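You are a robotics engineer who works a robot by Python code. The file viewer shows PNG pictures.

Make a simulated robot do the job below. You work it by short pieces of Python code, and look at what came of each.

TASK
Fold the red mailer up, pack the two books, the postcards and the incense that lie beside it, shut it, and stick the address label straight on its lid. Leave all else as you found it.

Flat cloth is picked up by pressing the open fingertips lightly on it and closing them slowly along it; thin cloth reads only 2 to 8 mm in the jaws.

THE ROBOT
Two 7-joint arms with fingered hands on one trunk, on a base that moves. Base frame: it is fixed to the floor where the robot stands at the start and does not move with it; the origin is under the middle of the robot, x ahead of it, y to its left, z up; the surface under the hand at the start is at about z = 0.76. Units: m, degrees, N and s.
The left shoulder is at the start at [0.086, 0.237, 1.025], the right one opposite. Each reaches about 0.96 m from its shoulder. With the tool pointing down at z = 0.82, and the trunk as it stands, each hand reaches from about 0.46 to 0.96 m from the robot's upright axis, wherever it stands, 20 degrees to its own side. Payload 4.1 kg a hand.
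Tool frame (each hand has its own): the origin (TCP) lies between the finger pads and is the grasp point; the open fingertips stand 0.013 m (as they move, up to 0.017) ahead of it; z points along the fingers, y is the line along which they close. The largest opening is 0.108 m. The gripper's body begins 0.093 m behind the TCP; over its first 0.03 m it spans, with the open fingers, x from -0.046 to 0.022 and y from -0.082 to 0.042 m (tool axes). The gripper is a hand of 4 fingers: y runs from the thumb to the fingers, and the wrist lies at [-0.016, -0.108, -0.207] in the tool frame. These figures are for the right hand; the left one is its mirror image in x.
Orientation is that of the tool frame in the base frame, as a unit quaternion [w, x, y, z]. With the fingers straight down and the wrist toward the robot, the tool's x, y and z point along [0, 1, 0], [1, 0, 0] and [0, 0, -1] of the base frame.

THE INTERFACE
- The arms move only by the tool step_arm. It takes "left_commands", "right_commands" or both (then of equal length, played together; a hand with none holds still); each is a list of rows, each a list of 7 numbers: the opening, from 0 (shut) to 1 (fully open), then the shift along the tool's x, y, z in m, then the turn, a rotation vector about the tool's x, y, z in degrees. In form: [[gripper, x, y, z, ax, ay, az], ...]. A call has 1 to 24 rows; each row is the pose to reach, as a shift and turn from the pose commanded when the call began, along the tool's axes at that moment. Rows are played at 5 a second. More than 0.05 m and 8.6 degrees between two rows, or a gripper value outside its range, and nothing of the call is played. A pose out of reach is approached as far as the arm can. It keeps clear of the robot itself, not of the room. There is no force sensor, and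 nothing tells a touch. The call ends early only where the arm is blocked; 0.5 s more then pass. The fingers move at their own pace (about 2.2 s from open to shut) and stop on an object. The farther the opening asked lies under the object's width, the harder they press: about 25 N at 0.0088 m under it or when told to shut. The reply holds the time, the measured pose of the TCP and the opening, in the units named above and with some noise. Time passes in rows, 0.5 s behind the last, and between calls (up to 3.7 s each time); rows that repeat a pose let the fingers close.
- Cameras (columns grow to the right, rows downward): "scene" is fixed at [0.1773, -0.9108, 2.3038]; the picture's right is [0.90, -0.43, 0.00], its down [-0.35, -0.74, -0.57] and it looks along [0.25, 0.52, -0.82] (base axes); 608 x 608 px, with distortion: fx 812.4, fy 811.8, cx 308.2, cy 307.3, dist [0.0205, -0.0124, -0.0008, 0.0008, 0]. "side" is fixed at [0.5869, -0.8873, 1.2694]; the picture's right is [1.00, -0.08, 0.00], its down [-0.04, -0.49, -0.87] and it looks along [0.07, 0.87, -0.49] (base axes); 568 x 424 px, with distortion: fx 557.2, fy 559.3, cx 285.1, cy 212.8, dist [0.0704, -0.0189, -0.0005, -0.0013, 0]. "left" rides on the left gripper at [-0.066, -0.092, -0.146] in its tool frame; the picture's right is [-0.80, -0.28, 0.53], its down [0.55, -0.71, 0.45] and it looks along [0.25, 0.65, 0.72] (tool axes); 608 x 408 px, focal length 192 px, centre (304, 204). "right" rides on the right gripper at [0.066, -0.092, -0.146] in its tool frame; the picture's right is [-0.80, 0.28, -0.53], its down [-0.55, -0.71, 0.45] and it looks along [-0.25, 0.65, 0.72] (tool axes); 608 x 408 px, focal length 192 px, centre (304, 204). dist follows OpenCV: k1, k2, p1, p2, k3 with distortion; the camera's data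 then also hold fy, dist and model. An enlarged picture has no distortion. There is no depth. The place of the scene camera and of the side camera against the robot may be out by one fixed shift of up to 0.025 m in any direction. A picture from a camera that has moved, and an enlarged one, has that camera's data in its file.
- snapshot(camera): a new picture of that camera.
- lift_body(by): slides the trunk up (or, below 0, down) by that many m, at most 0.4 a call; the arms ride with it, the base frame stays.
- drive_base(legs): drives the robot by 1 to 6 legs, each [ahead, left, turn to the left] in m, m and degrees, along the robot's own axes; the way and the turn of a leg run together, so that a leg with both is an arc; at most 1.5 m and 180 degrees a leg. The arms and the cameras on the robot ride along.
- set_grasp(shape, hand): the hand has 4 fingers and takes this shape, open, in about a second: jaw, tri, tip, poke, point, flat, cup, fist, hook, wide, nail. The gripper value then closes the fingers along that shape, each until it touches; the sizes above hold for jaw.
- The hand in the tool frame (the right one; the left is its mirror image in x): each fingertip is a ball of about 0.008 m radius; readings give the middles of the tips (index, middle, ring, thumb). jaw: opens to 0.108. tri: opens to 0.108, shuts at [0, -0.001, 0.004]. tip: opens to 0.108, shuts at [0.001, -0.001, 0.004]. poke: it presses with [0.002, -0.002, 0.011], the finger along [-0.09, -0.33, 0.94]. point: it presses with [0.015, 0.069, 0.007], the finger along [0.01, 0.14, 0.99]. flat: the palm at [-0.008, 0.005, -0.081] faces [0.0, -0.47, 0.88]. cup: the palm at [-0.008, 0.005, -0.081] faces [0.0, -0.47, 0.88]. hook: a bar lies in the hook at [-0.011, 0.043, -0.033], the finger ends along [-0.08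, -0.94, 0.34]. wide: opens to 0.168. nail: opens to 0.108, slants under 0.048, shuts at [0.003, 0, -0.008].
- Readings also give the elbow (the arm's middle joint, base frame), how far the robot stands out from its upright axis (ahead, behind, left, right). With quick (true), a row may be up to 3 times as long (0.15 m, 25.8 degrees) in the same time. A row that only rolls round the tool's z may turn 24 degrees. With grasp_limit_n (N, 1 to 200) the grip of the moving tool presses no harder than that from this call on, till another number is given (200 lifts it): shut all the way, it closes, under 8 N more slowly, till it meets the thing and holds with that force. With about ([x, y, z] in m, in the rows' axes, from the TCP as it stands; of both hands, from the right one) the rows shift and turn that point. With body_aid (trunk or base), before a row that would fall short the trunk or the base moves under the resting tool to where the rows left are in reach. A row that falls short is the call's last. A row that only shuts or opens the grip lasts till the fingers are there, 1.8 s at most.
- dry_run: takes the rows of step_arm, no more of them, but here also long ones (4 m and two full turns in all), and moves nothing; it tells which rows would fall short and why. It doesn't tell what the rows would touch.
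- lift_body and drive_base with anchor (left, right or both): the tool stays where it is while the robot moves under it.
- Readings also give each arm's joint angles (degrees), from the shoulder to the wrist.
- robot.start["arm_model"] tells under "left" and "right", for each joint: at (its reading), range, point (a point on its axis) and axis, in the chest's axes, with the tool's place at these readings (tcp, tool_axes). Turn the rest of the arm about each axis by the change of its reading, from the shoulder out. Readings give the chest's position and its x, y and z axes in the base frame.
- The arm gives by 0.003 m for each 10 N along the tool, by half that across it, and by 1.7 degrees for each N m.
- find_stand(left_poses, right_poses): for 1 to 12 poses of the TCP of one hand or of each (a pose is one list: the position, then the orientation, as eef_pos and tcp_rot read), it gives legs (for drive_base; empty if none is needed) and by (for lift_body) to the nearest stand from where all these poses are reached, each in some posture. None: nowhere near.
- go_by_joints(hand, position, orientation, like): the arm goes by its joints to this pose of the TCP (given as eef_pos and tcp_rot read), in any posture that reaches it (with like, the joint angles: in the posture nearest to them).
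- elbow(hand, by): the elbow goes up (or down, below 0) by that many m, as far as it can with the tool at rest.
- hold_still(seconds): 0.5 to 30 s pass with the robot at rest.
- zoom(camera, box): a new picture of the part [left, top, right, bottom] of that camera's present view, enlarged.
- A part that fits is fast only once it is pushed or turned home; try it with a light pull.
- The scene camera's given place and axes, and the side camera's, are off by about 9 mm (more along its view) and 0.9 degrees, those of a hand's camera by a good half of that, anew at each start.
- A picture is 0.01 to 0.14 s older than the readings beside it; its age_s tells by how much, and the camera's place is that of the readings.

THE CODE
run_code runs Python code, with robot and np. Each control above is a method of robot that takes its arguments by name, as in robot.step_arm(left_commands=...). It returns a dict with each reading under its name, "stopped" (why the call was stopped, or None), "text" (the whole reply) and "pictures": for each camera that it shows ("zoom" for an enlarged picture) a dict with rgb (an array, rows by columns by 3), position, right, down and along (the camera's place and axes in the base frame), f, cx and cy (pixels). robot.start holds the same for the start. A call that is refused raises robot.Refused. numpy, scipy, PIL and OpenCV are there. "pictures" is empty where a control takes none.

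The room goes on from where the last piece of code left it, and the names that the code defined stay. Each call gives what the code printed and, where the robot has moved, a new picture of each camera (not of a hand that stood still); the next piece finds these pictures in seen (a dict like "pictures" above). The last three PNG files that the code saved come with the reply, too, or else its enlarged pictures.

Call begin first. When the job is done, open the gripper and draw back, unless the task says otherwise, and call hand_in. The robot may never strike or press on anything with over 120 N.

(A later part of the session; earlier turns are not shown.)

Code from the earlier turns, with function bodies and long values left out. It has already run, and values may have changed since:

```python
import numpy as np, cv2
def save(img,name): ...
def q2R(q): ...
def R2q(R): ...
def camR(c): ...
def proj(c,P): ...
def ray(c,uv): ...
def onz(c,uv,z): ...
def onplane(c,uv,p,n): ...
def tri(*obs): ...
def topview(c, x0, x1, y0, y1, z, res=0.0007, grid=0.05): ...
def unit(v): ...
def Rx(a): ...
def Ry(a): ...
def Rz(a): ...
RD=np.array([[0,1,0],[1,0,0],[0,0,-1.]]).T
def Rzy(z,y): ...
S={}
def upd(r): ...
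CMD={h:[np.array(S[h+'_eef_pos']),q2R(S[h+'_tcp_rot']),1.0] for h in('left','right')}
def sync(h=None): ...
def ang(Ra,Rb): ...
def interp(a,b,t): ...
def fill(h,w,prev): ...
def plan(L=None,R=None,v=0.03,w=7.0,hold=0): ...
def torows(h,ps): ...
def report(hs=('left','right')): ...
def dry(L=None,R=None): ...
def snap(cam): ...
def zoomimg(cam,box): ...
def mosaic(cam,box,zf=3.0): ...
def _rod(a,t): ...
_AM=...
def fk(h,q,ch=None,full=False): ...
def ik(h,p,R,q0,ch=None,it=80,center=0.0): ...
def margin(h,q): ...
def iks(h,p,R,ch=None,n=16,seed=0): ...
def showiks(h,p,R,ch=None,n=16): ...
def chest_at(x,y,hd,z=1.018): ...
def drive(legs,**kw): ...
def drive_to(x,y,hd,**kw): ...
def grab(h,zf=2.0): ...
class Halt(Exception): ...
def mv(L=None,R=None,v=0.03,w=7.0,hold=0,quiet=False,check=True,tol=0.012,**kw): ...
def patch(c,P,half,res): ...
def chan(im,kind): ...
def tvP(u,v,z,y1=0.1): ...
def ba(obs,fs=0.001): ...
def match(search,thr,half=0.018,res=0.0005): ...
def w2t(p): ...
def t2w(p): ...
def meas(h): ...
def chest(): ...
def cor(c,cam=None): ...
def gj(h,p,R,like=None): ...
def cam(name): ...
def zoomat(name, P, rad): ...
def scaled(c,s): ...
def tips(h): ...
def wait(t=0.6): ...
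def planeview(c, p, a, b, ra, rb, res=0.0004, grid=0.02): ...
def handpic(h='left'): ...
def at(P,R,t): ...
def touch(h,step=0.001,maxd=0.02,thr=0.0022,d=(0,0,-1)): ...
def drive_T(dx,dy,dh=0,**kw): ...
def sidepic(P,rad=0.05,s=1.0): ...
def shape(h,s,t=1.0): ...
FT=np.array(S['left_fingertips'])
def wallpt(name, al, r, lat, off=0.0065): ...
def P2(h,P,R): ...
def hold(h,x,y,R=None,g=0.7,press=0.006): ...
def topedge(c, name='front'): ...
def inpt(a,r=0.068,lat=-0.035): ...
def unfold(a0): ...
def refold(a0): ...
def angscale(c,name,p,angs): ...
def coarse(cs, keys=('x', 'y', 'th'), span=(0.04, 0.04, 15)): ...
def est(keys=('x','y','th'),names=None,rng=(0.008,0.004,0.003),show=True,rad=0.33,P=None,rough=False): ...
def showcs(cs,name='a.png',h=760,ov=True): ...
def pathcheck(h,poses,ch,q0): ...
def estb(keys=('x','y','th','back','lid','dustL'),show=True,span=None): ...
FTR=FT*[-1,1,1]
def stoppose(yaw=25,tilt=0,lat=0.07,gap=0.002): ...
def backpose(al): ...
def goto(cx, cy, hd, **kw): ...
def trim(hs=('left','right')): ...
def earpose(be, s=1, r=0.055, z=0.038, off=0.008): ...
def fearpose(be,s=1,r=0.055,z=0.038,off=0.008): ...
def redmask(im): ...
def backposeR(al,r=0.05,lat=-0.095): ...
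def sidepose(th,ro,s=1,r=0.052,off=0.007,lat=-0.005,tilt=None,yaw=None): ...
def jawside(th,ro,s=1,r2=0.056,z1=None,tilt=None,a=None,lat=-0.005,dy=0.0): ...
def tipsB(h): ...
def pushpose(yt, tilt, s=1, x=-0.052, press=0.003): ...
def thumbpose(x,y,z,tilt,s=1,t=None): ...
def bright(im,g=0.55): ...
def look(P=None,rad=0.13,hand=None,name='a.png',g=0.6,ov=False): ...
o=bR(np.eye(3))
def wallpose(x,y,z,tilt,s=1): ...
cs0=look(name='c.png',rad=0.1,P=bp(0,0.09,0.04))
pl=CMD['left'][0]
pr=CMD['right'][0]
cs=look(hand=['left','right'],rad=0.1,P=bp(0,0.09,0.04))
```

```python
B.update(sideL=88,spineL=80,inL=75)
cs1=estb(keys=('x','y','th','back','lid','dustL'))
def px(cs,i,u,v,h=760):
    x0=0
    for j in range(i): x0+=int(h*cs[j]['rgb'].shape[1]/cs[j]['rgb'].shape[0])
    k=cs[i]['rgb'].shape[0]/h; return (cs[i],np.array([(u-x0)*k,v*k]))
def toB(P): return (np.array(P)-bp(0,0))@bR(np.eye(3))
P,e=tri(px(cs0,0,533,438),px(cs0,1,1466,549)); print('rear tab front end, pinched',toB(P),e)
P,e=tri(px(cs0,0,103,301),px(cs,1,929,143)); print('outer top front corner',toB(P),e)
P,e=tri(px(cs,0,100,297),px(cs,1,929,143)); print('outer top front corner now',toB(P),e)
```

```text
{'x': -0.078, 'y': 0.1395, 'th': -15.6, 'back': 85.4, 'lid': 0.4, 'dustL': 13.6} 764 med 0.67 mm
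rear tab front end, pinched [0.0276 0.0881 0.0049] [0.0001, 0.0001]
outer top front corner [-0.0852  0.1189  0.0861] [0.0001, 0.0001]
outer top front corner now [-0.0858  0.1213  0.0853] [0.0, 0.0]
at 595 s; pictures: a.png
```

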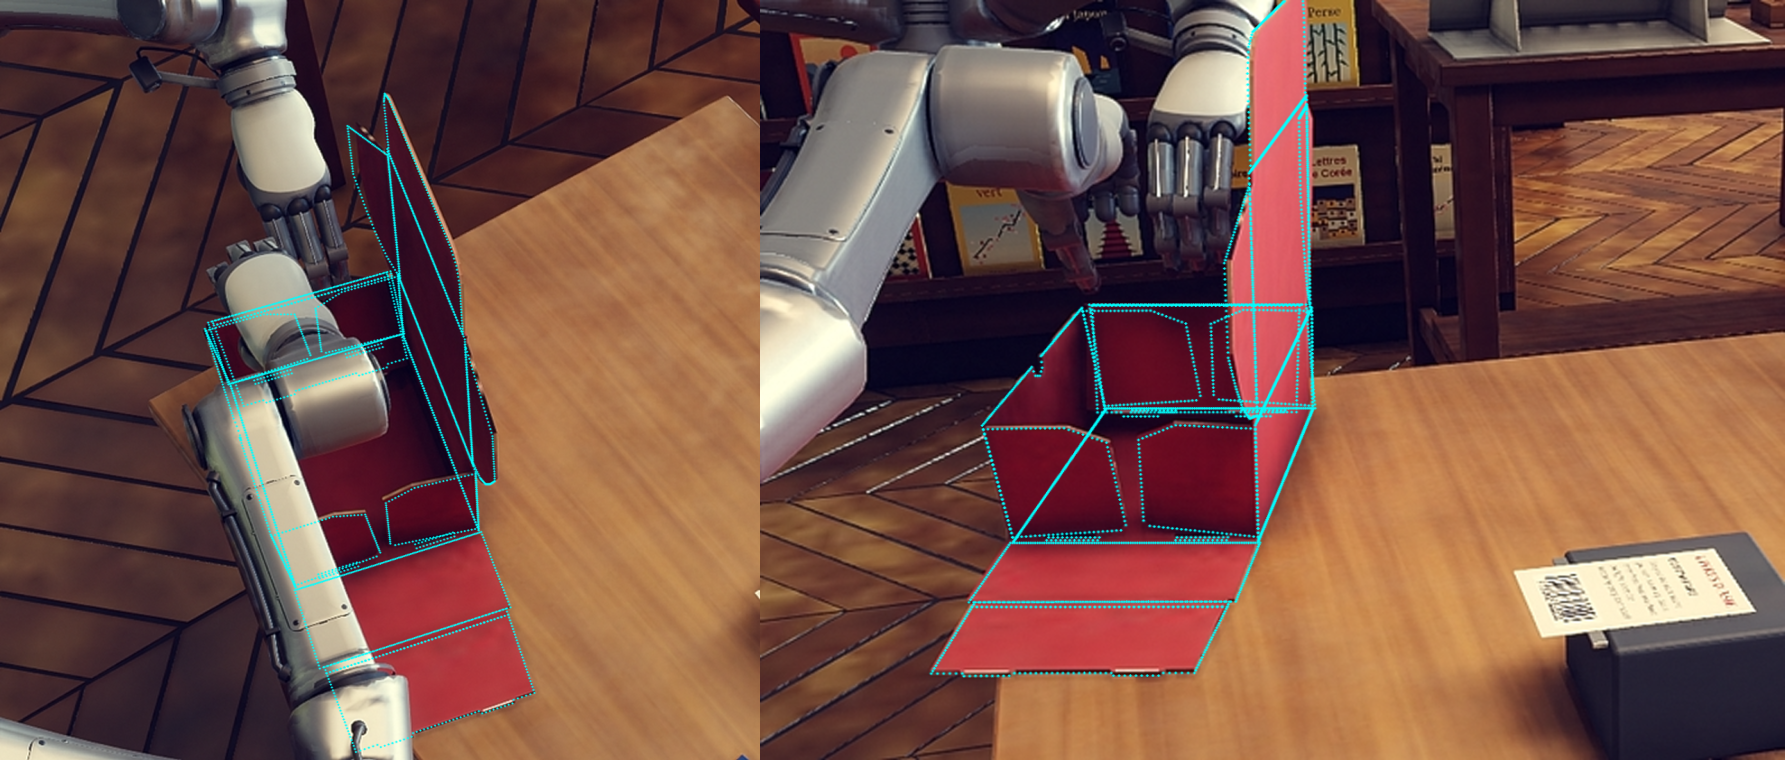

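```python
print(FT,FTR)
o=bR(np.eye(3))
def flatpose(h,x,y,z,dirn,tilt):
    # middle fingertip at box (x,y,z); dirn=+1: fingers point to +y
    t=np.array(FT[1] if h=='left' else FTR[1]); R=bR(Rz(90*dirn)@Ry(-tilt)@RD); return (at(bp(x,y,z),R,t),R)
for tilt in (0,-10,-20):
    p,R=flatpose('right',0,0.06,0.022,1,tilt); print(tilt,np.round(toB(p+np.array(FTR)@R.T),3).tolist())
    print(pathcheck('right',[flatpose('right',0,0.03,0.13,1,tilt),flatpose('right',0,0.05,0.025,1,tilt),flatpose('right',0,0.115,0.015,1,tilt)],None,S['right_joint angles']))
    print(pathcheck('left',[flatpose('left',0,0.16,0.12,-1,tilt),flatpose('left',0,0.13,0.035,-1,tilt)],None,S['left_joint angles']))
print(toB(CMD['left'][0]),toB(CMD['right'][0]))
print(_AM['left']['rng'])
```

```text
[[-0.0116  0.1036 -0.0265]
 [ 0.0111  0.1131 -0.0207]
 [ 0.035   0.1052 -0.026 ]
 [-0.0142  0.0529 -0.0307]] [[ 0.0116  0.1036 -0.0265]
 [-0.0111  0.1131 -0.0207]
 [-0.035   0.1052 -0.026 ]
 [ 0.0142  0.0529 -0.0307]]
0 [[-0.023, 0.051, 0.028], [-0.0, 0.06, 0.022], [0.024, 0.052, 0.027], [-0.025, -0.0, 0.032]]
([20, 26, 33], array([ 61.,  36., -69., 111.,  67., -54.,   1.]))
([38, 43], array([ 49.,  66., -49., 100., 110., -70., -62.]))
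-10 [[-0.023, 0.052, 0.029], [-0.0, 0.06, 0.022], [0.024, 0.053, 0.029], [-0.025, 0.002, 0.042]]
([22, 27, 34], array([ 72.,  35., -76., 110.,  73., -59.,   7.]))
([39, 38], array([ 60.,  69., -62., 106., 106., -68., -54.]))
-20 [[-0.023, 0.053, 0.031], [0.0, 0.06, 0.022], [0.024, 0.054, 0.03], [-0.025, 0.007, 0.052]]
([26, 29, 37], array([ 82.,  32., -82., 106.,  80., -64.,   9.]))
([35, 33], array([ 70.,  69., -73., 110., 100., -68., -45.]))
[0.0055 0.114  0.12  ] [-0.0499  0.0304  0.1551]
[[ -66.  170.]
 [ -23.  147.]
 [-147.  147.]
 [   2.  144.]
 [-164.  164.]
 [-115.  115.]
 [-172.  172.]]
at 595 s; pictures: none, as the robot has not moved
```

```python
mv(L=[(bp(0.0,0.20,0.135),),(*flatpose('left',0,0.16,0.13,-1,-5),)],v=0.03,quiet=True)
shape('left','flat'); 
mv(R=[flatpose('right',0.0,0.06,0.16,1,-8)],quiet=True)
shape('right','flat')
mv(L=[flatpose('left',0,0.15,0.04,-1,-5),flatpose('left',0,0.131,0.036,-1,-5)],R=[flatpose('right',0,0.04,0.06,1,-8),flatpose('right',0,0.05,0.026,1,-8)],v=0.02,hold=2)
print(tipsB('left')); print(tipsB('right'))
cs=look(hand=['left','right'],rad=0.13,P=bp(0,0.09,0.04))
```

```text
left flat None 0.0 [[-0.0128, 0.1043, -0.0256], [0.0126, 0.1135, -0.0195], [0.0357, 0.1055, -0.026], [-0.0139, 0.0533, -0.0294]]
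right flat None 0.1041 [[0.0134, 0.1047, -0.0264], [-0.0109, 0.1119, -0.0169], [-0.0363, 0.1052, -0.0259], [0.0135, 0.0536, -0.0298]]
  left p [-0.0241  0.3806  0.0253] err mm [-1.6  1.7  0.1] rot err 0.1 w 0.0 q [45.2, 63.9, -41.3, 104.6, 102.2, -76.8, -55.8]
  right p [-0.1081  0.0796  0.0225] err mm [-2.  -0.5  1.3] rot err 0.2 w 0.1041 q [65.0, 44.2, -70.1, 118.2, 72.4, -60.7, 2.9]
[[-0.0258  0.1405  0.0418]
 [-0.0014  0.1311  0.0368]
 [ 0.0227  0.1393  0.0422]
 [-0.027   0.191   0.05  ]]
[[-0.0261  0.0416  0.0338]
 [-0.0008  0.0428  0.0206]
 [ 0.0236  0.0419  0.0333]
 [-0.0263 -0.0085  0.0444]]
at 604 s; pictures: scene, right, left, side, a.png, b.png
```

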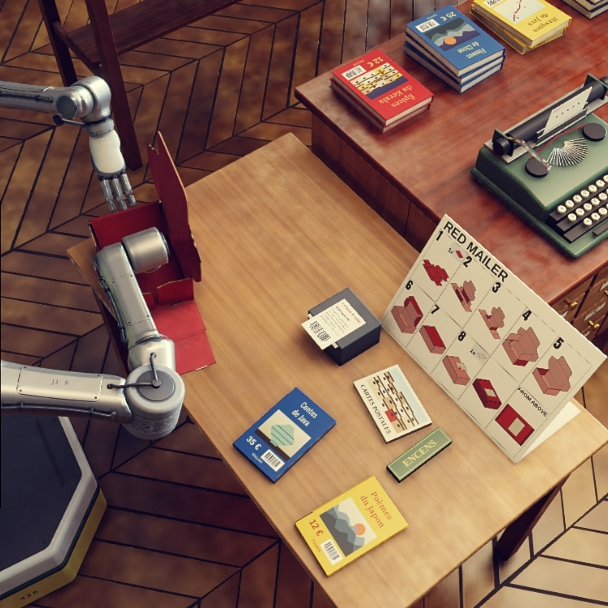

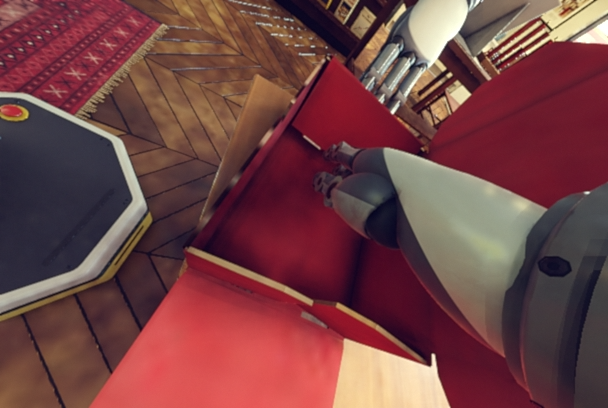

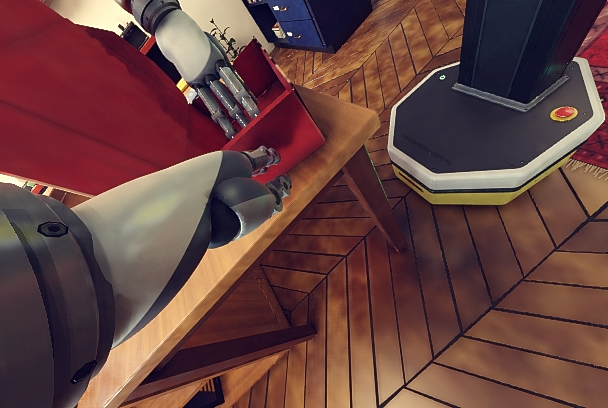

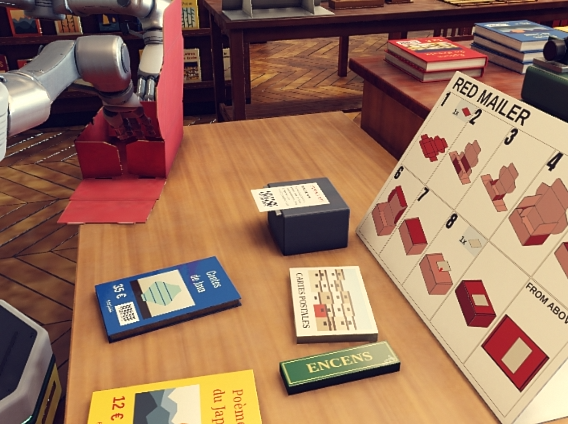

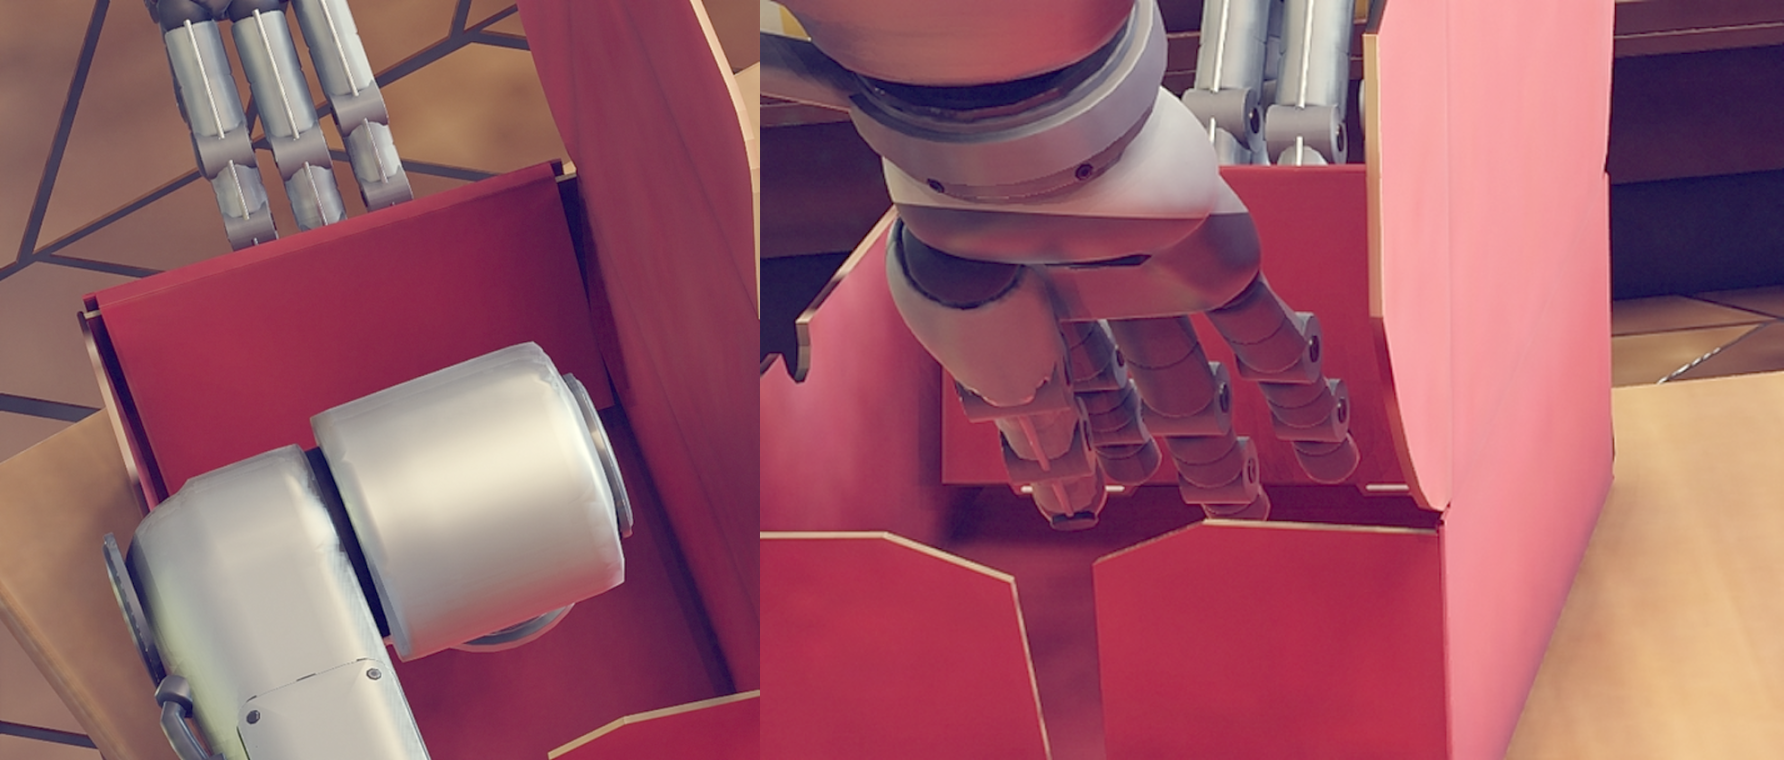

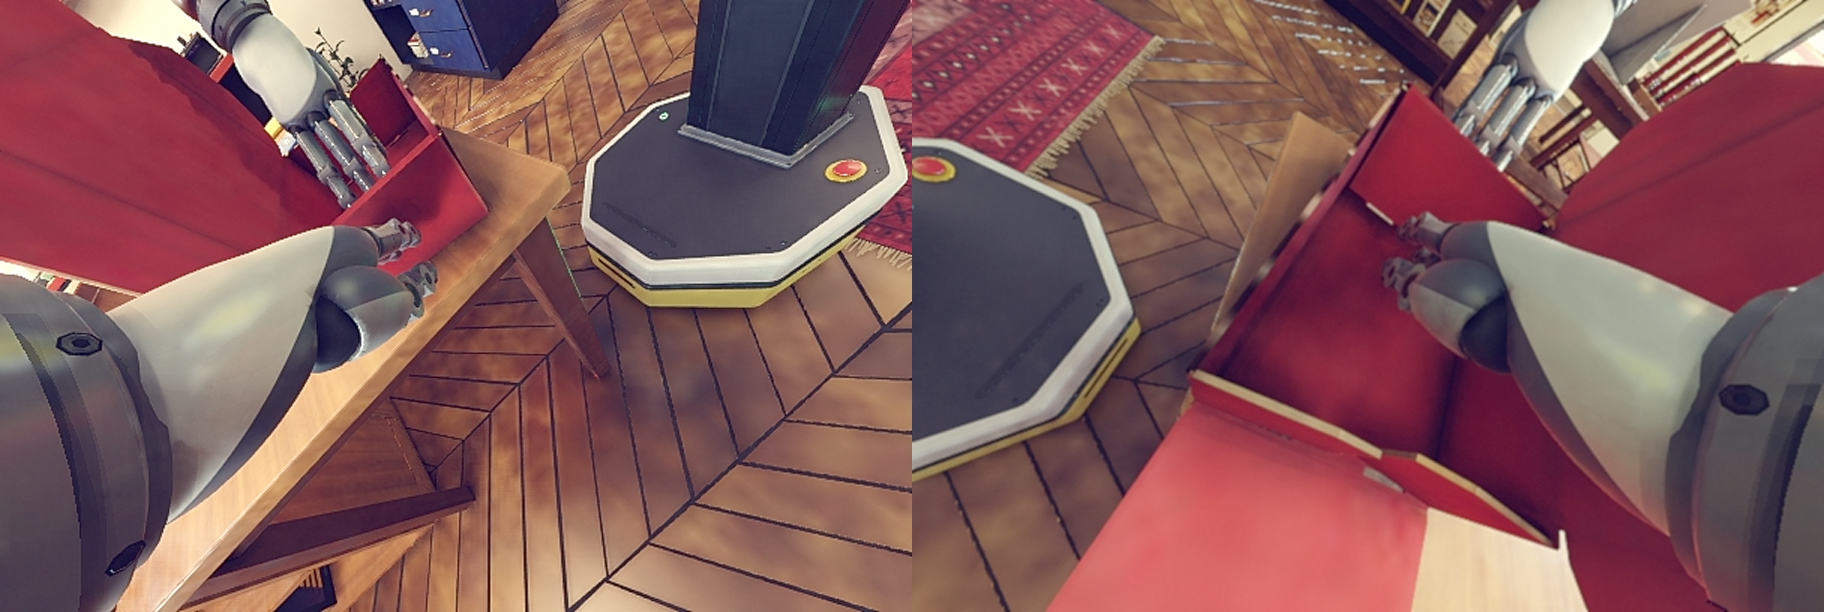

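```python
B.update(sideL=89,spineL=80,inL=65)
fit(['inL'],[(*[cs[1]],'inL',[-0.076,0.2915],px(cs,1,943,482)[1]),(cs[0],'inL',[0.076,0.2915],px(cs,0,610,404)[1])])
print(toB(pp('inL',[0,0.2915])),toB(pp('inL',[0.04,0.2945])))
print(S['right_fingertips'])
P,e=tri(px(cs,1,1021,489),(cam('right'),np.array([(1368-912)/1.5,204/1.5]))); print(toB(P),e)
```

```text
{'inL': 61.2878} res mm [ 2.3 -0.5  4.4 -0.2]
[0.     0.0638 0.0234] [0.04   0.0619 0.0211]
[[0.0134, 0.1047, -0.0264], [-0.0119, 0.1078, -0.0135], [-0.0363, 0.1052, -0.0259], [0.0135, 0.0536, -0.0298]]
[-0.0594  0.0663  0.0204] [0.0005, 0.0005]
at 604 s; pictures: none, as the robot has not moved
```

```python
mv(R=[flatpose('right',0,0.05,0.036,1,-8)],hold=4)
print(S['right_fingertips']); wait(1.5); print(S['right_fingertips'],S['left_fingertips'],CMD['right'][2],S['right_grip_width'])
print(tipsB('right'))
```

```text
right p [-0.1062  0.0794  0.0316] err mm [-0.1 -0.6  0.4] rot err 0.3 w 0.1041 q [65.7, 44.6, -69.5, 118.6, 73.4, -61.3, 3.1]
[[0.0134, 0.1047, -0.0264], [-0.0119, 0.1078, -0.0135], [-0.0363, 0.1052, -0.0259], [0.0135, 0.0536, -0.0298]]
[[0.0134, 0.1047, -0.0264], [-0.0106, 0.1122, -0.0164], [-0.0363, 0.1052, -0.0259], [0.0135, 0.0536, -0.0298]] [[-0.0128, 0.1043, -0.0256], [0.0116, 0.1142, -0.0214], [0.0357, 0.1055, -0.026], [-0.0139, 0.0533, -0.0294]] 1.0 0.1041
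[[-0.024   0.0419  0.0429]
 [ 0.      0.0478  0.032 ]
 [ 0.0257  0.0422  0.0424]
 [-0.0243 -0.0082  0.0535]]
at 607 s; pictures: scene, right, side
```

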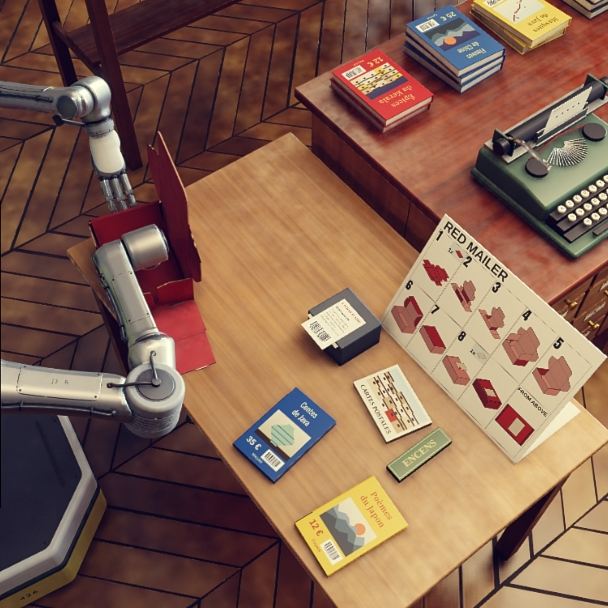

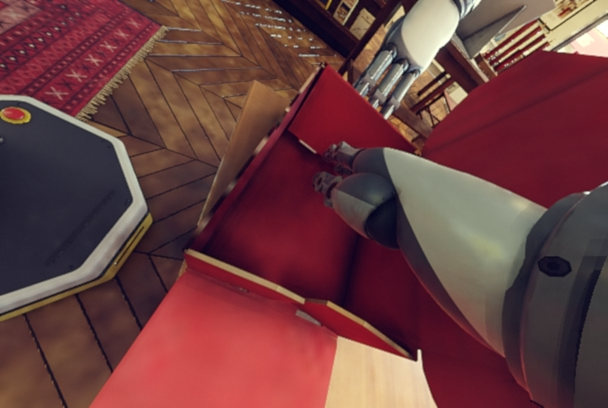

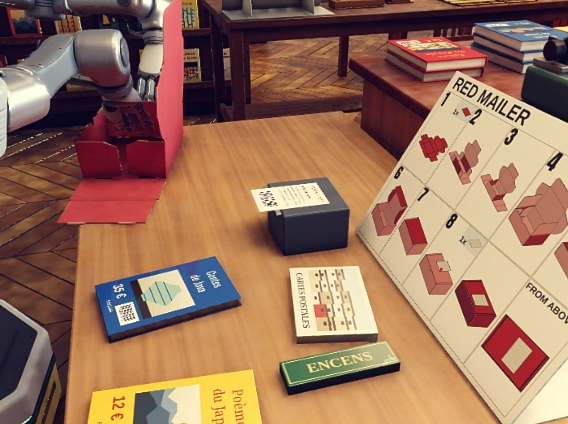

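```python
def err(h): return np.round(((meas(h)[0]-CMD[h][0])@bR(np.eye(3)))*1000,1)
mv(R=[flatpose('right',0,0.060,0.038,1,-8),flatpose('right',0,0.074,0.029,1,-8),flatpose('right',0,0.086,0.023,1,-8)],v=0.005,hold=1,quiet=True)
print(err('left'),err('right'),tipsB('right')[1],tipsB('left')[1])
for y in (0.092,0.098):
    mv(R=[flatpose('right',0,y,0.021,1,-8)],v=0.002,hold=1,quiet=True)
    print(y,err('left'),err('right'),tipsB('right')[:3].round(3).tolist(),tipsB('left')[1])
cs=look(hand=['left','right'],rad=0.13,P=bp(0,0.09,0.04))
```

```text
[-2.4  1.4  0.1] [ 0.4  0.3 -1.3] [0.0003 0.0893 0.026 ] [-0.0013  0.1331  0.0339]
0.092 [-2.3  3.2  1. ] [1.5 0.1 2.9] [[-0.023, 0.084, 0.033], [0.0, 0.093, 0.026], [0.027, 0.085, 0.033]] [-0.0006  0.135   0.035 ]
0.098 [-2.6  3.6  0.9] [ 1.5 -2.1  5. ] [[-0.023, 0.088, 0.035], [0.003, 0.094, 0.029], [0.027, 0.088, 0.035]] [-0.0013  0.136   0.0333]
at 612 s; pictures: scene, right, side, a.png, b.png
```

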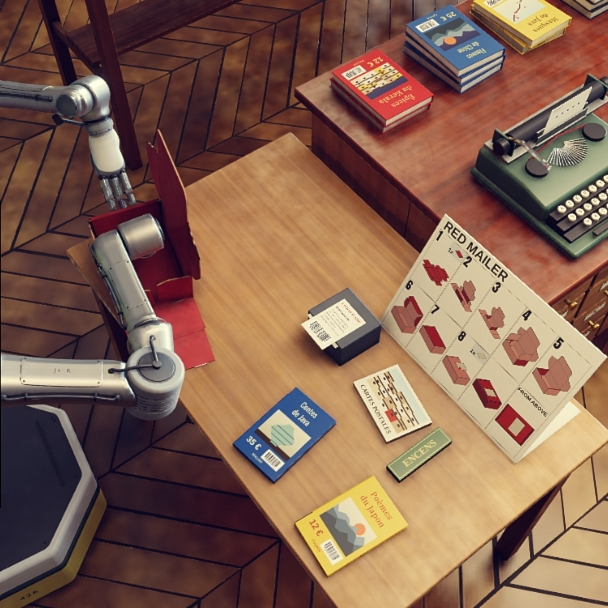

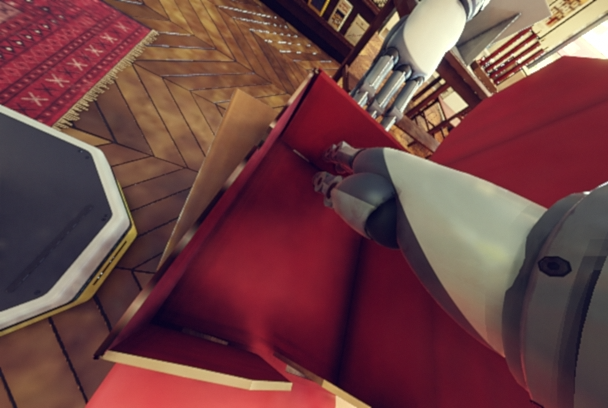

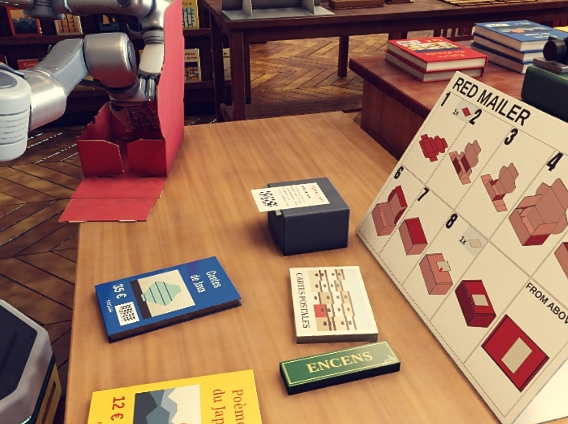

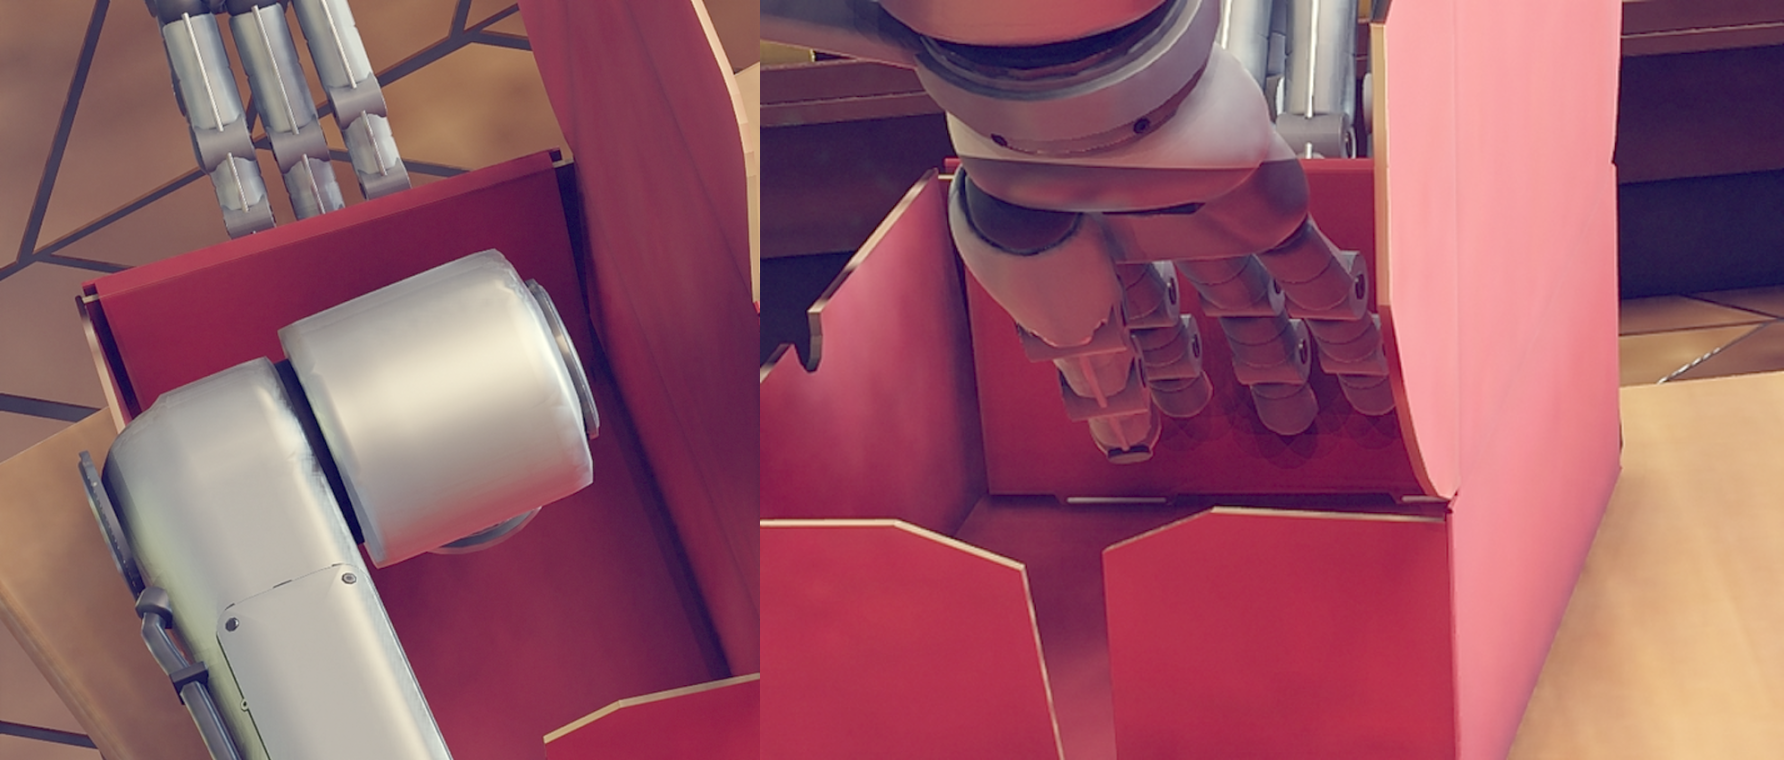

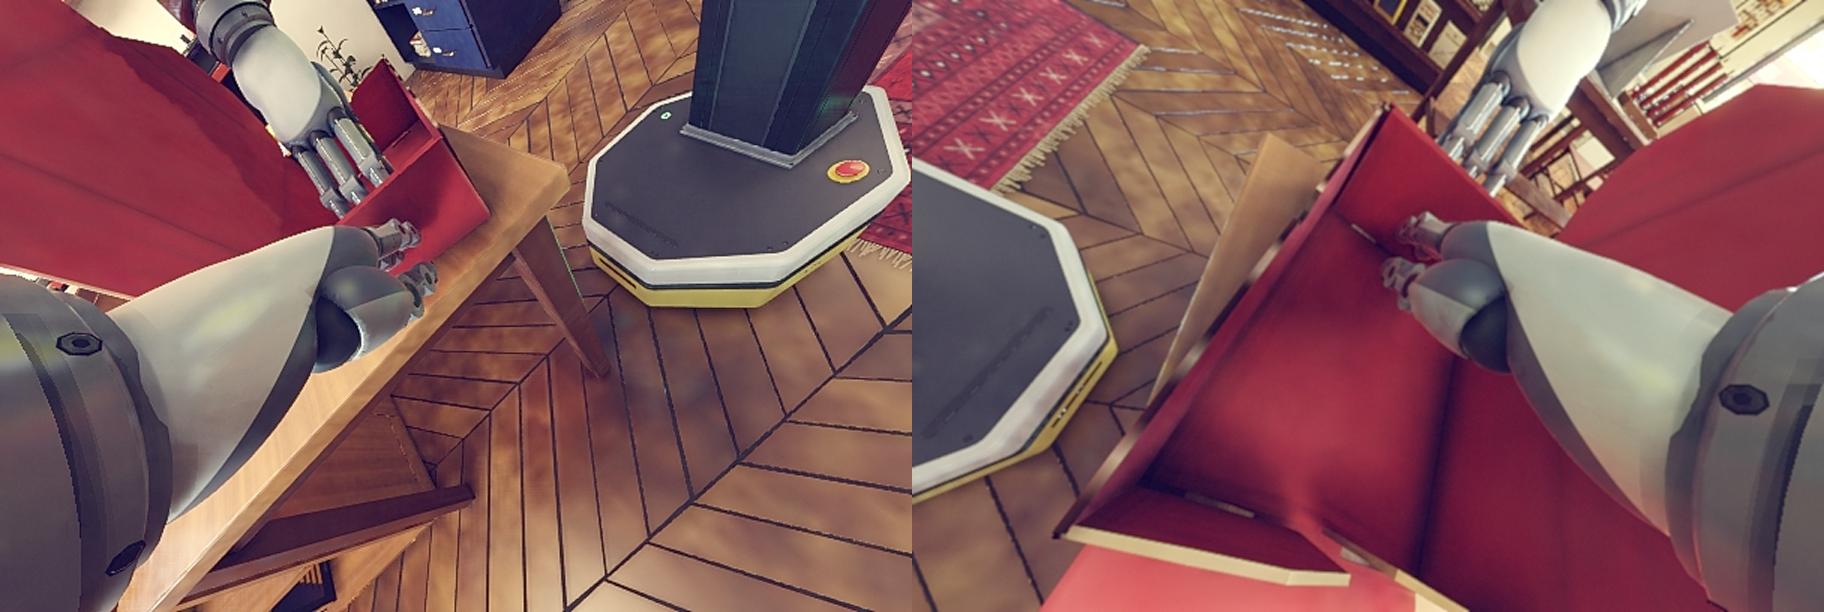

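```python
for y,z in ((0.100,0.030),(0.104,0.032),(0.108,0.033)):
    mv(R=[flatpose('right',0,y,z,1,-8)],v=0.002,hold=2,quiet=True)
    print(y,err('left'),err('right'),tipsB('right')[:3].round(3).tolist(),tipsB('left')[:3].round(3).tolist())
cs=look(hand=['left','right'],rad=0.13,P=bp(0,0.09,0.04))
```

```text
0.1 [-1.5  5.7 -0.1] [ 1.2 -2.9 -0.9] [[-0.023, 0.09, 0.036], [0.003, 0.094, 0.025], [0.027, 0.09, 0.035]] [[-0.024, 0.145, 0.041], [0.0, 0.136, 0.035], [0.024, 0.144, 0.042]]
0.104 [-2.   5.   0.3] [ 0.4 -4.1 -2.2] [[-0.023, 0.093, 0.035], [0.002, 0.105, 0.031], [0.026, 0.093, 0.035]] [[-0.025, 0.144, 0.042], [-0.001, 0.14, 0.036], [0.023, 0.143, 0.043]]
0.108 [-2.1  6.2  0.6] [ 0.6 -3.9 -1.5] [[-0.023, 0.097, 0.038], [0.002, 0.106, 0.03], [0.027, 0.097, 0.037]] [[-0.025, 0.145, 0.042], [-0.001, 0.14, 0.033], [0.023, 0.145, 0.043]]
at 617 s; pictures: scene, right, side, a.png, b.png
```

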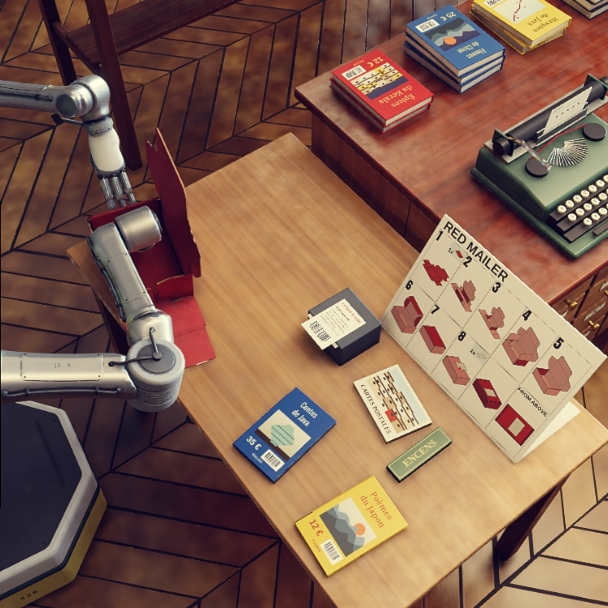

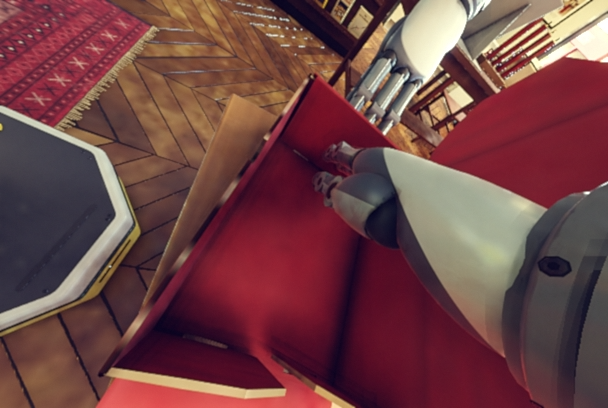

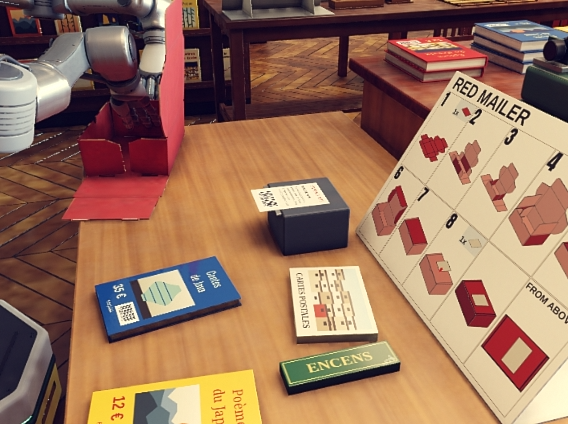

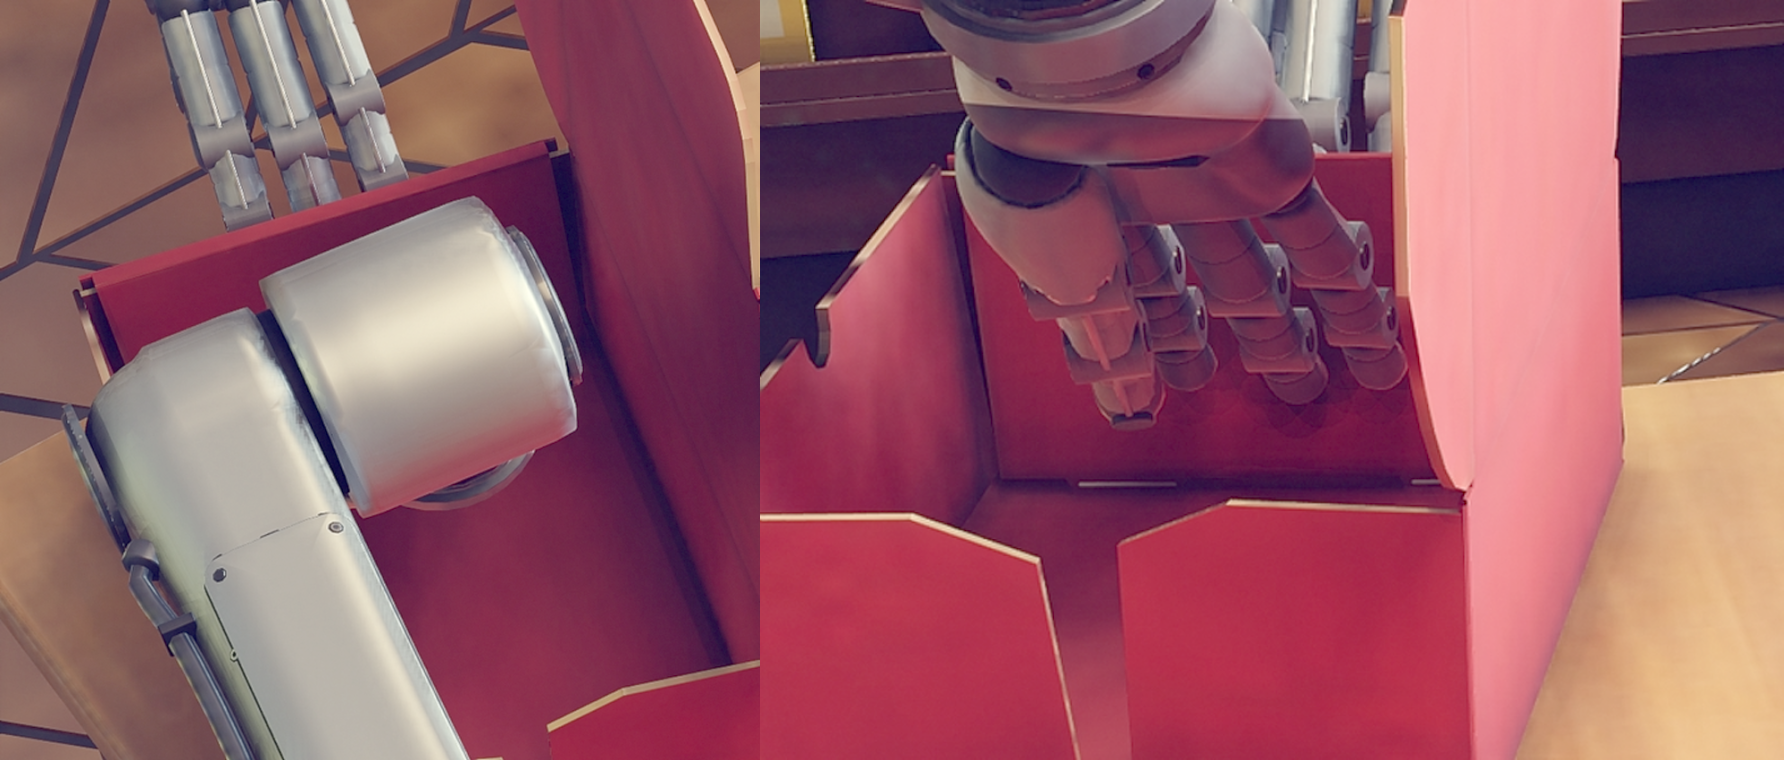

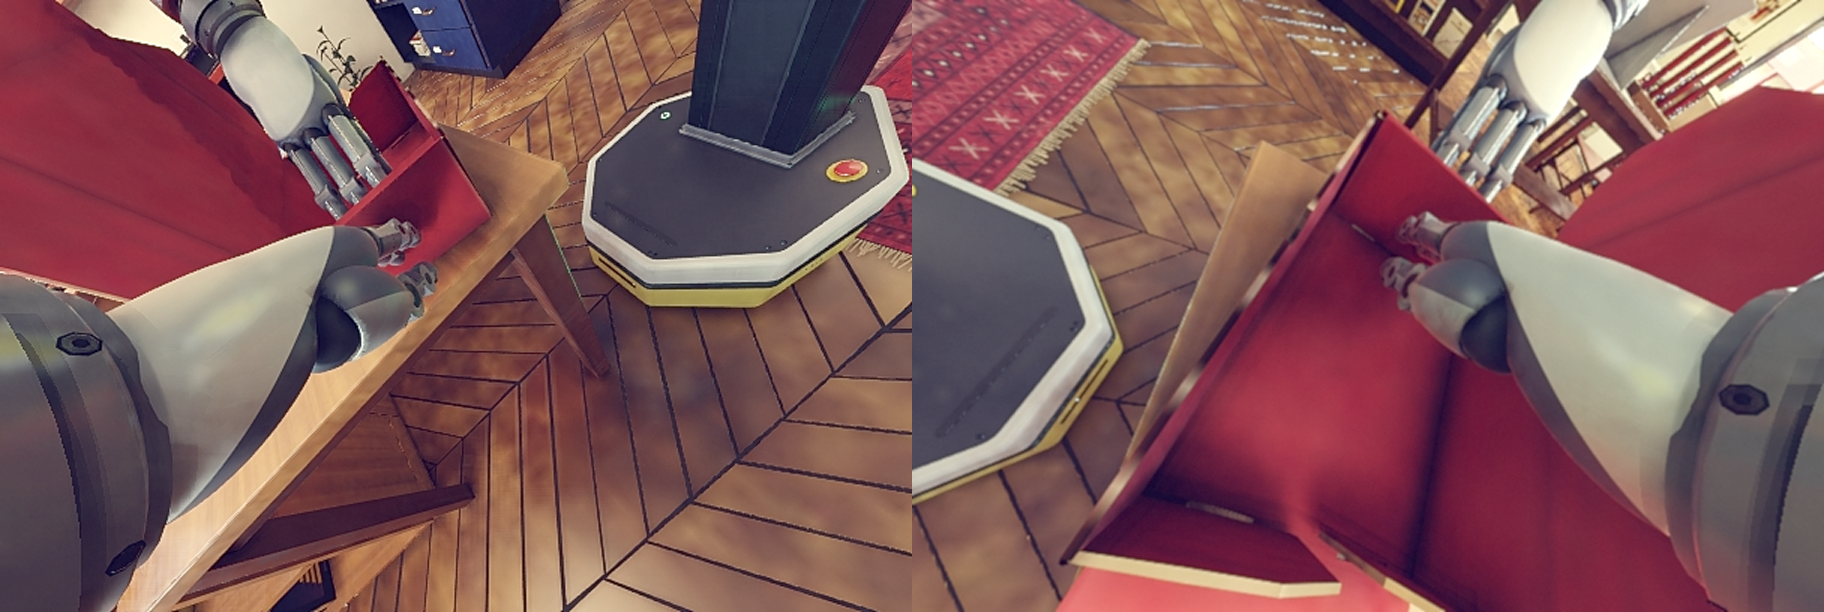

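```python
for y,z in ((0.111,0.033),(0.114,0.033),(0.117,0.033)):
    mv(R=[flatpose('right',0,y,z,1,-8)],v=0.002,hold=2,quiet=True)
    print(y,err('left'),err('right'),tipsB('right')[:3].round(3).tolist(),tipsB('left')[:3].round(3).tolist())
cs=look(hand=['left','right'],rad=0.13,P=bp(0,0.09,0.04))
```

```text
0.111 [-3.8  6.4 -2.1] [ 0.5 -2.8  1.1] [[-0.023, 0.101, 0.042], [0.001, 0.104, 0.036], [0.027, 0.101, 0.042]] [[-0.027, 0.146, 0.039], [-0.003, 0.138, 0.031], [0.021, 0.145, 0.039]]
0.114 [-3.3  7.5 -0. ] [-0.1 -5.1  1.6] [[-0.023, 0.101, 0.043], [0.002, 0.105, 0.033], [0.026, 0.101, 0.043]] [[-0.026, 0.147, 0.041], [-0.002, 0.14, 0.034], [0.022, 0.146, 0.041]]
0.117 [-3.   7.5  0.1] [ 0.3 -5.4 -0.2] [[-0.023, 0.104, 0.039], [0.001, 0.112, 0.032], [0.027, 0.104, 0.039]] [[-0.026, 0.147, 0.041], [-0.003, 0.138, 0.035], [0.022, 0.146, 0.041]]
at 621 s; pictures: scene, right, side, a.png, b.png
```

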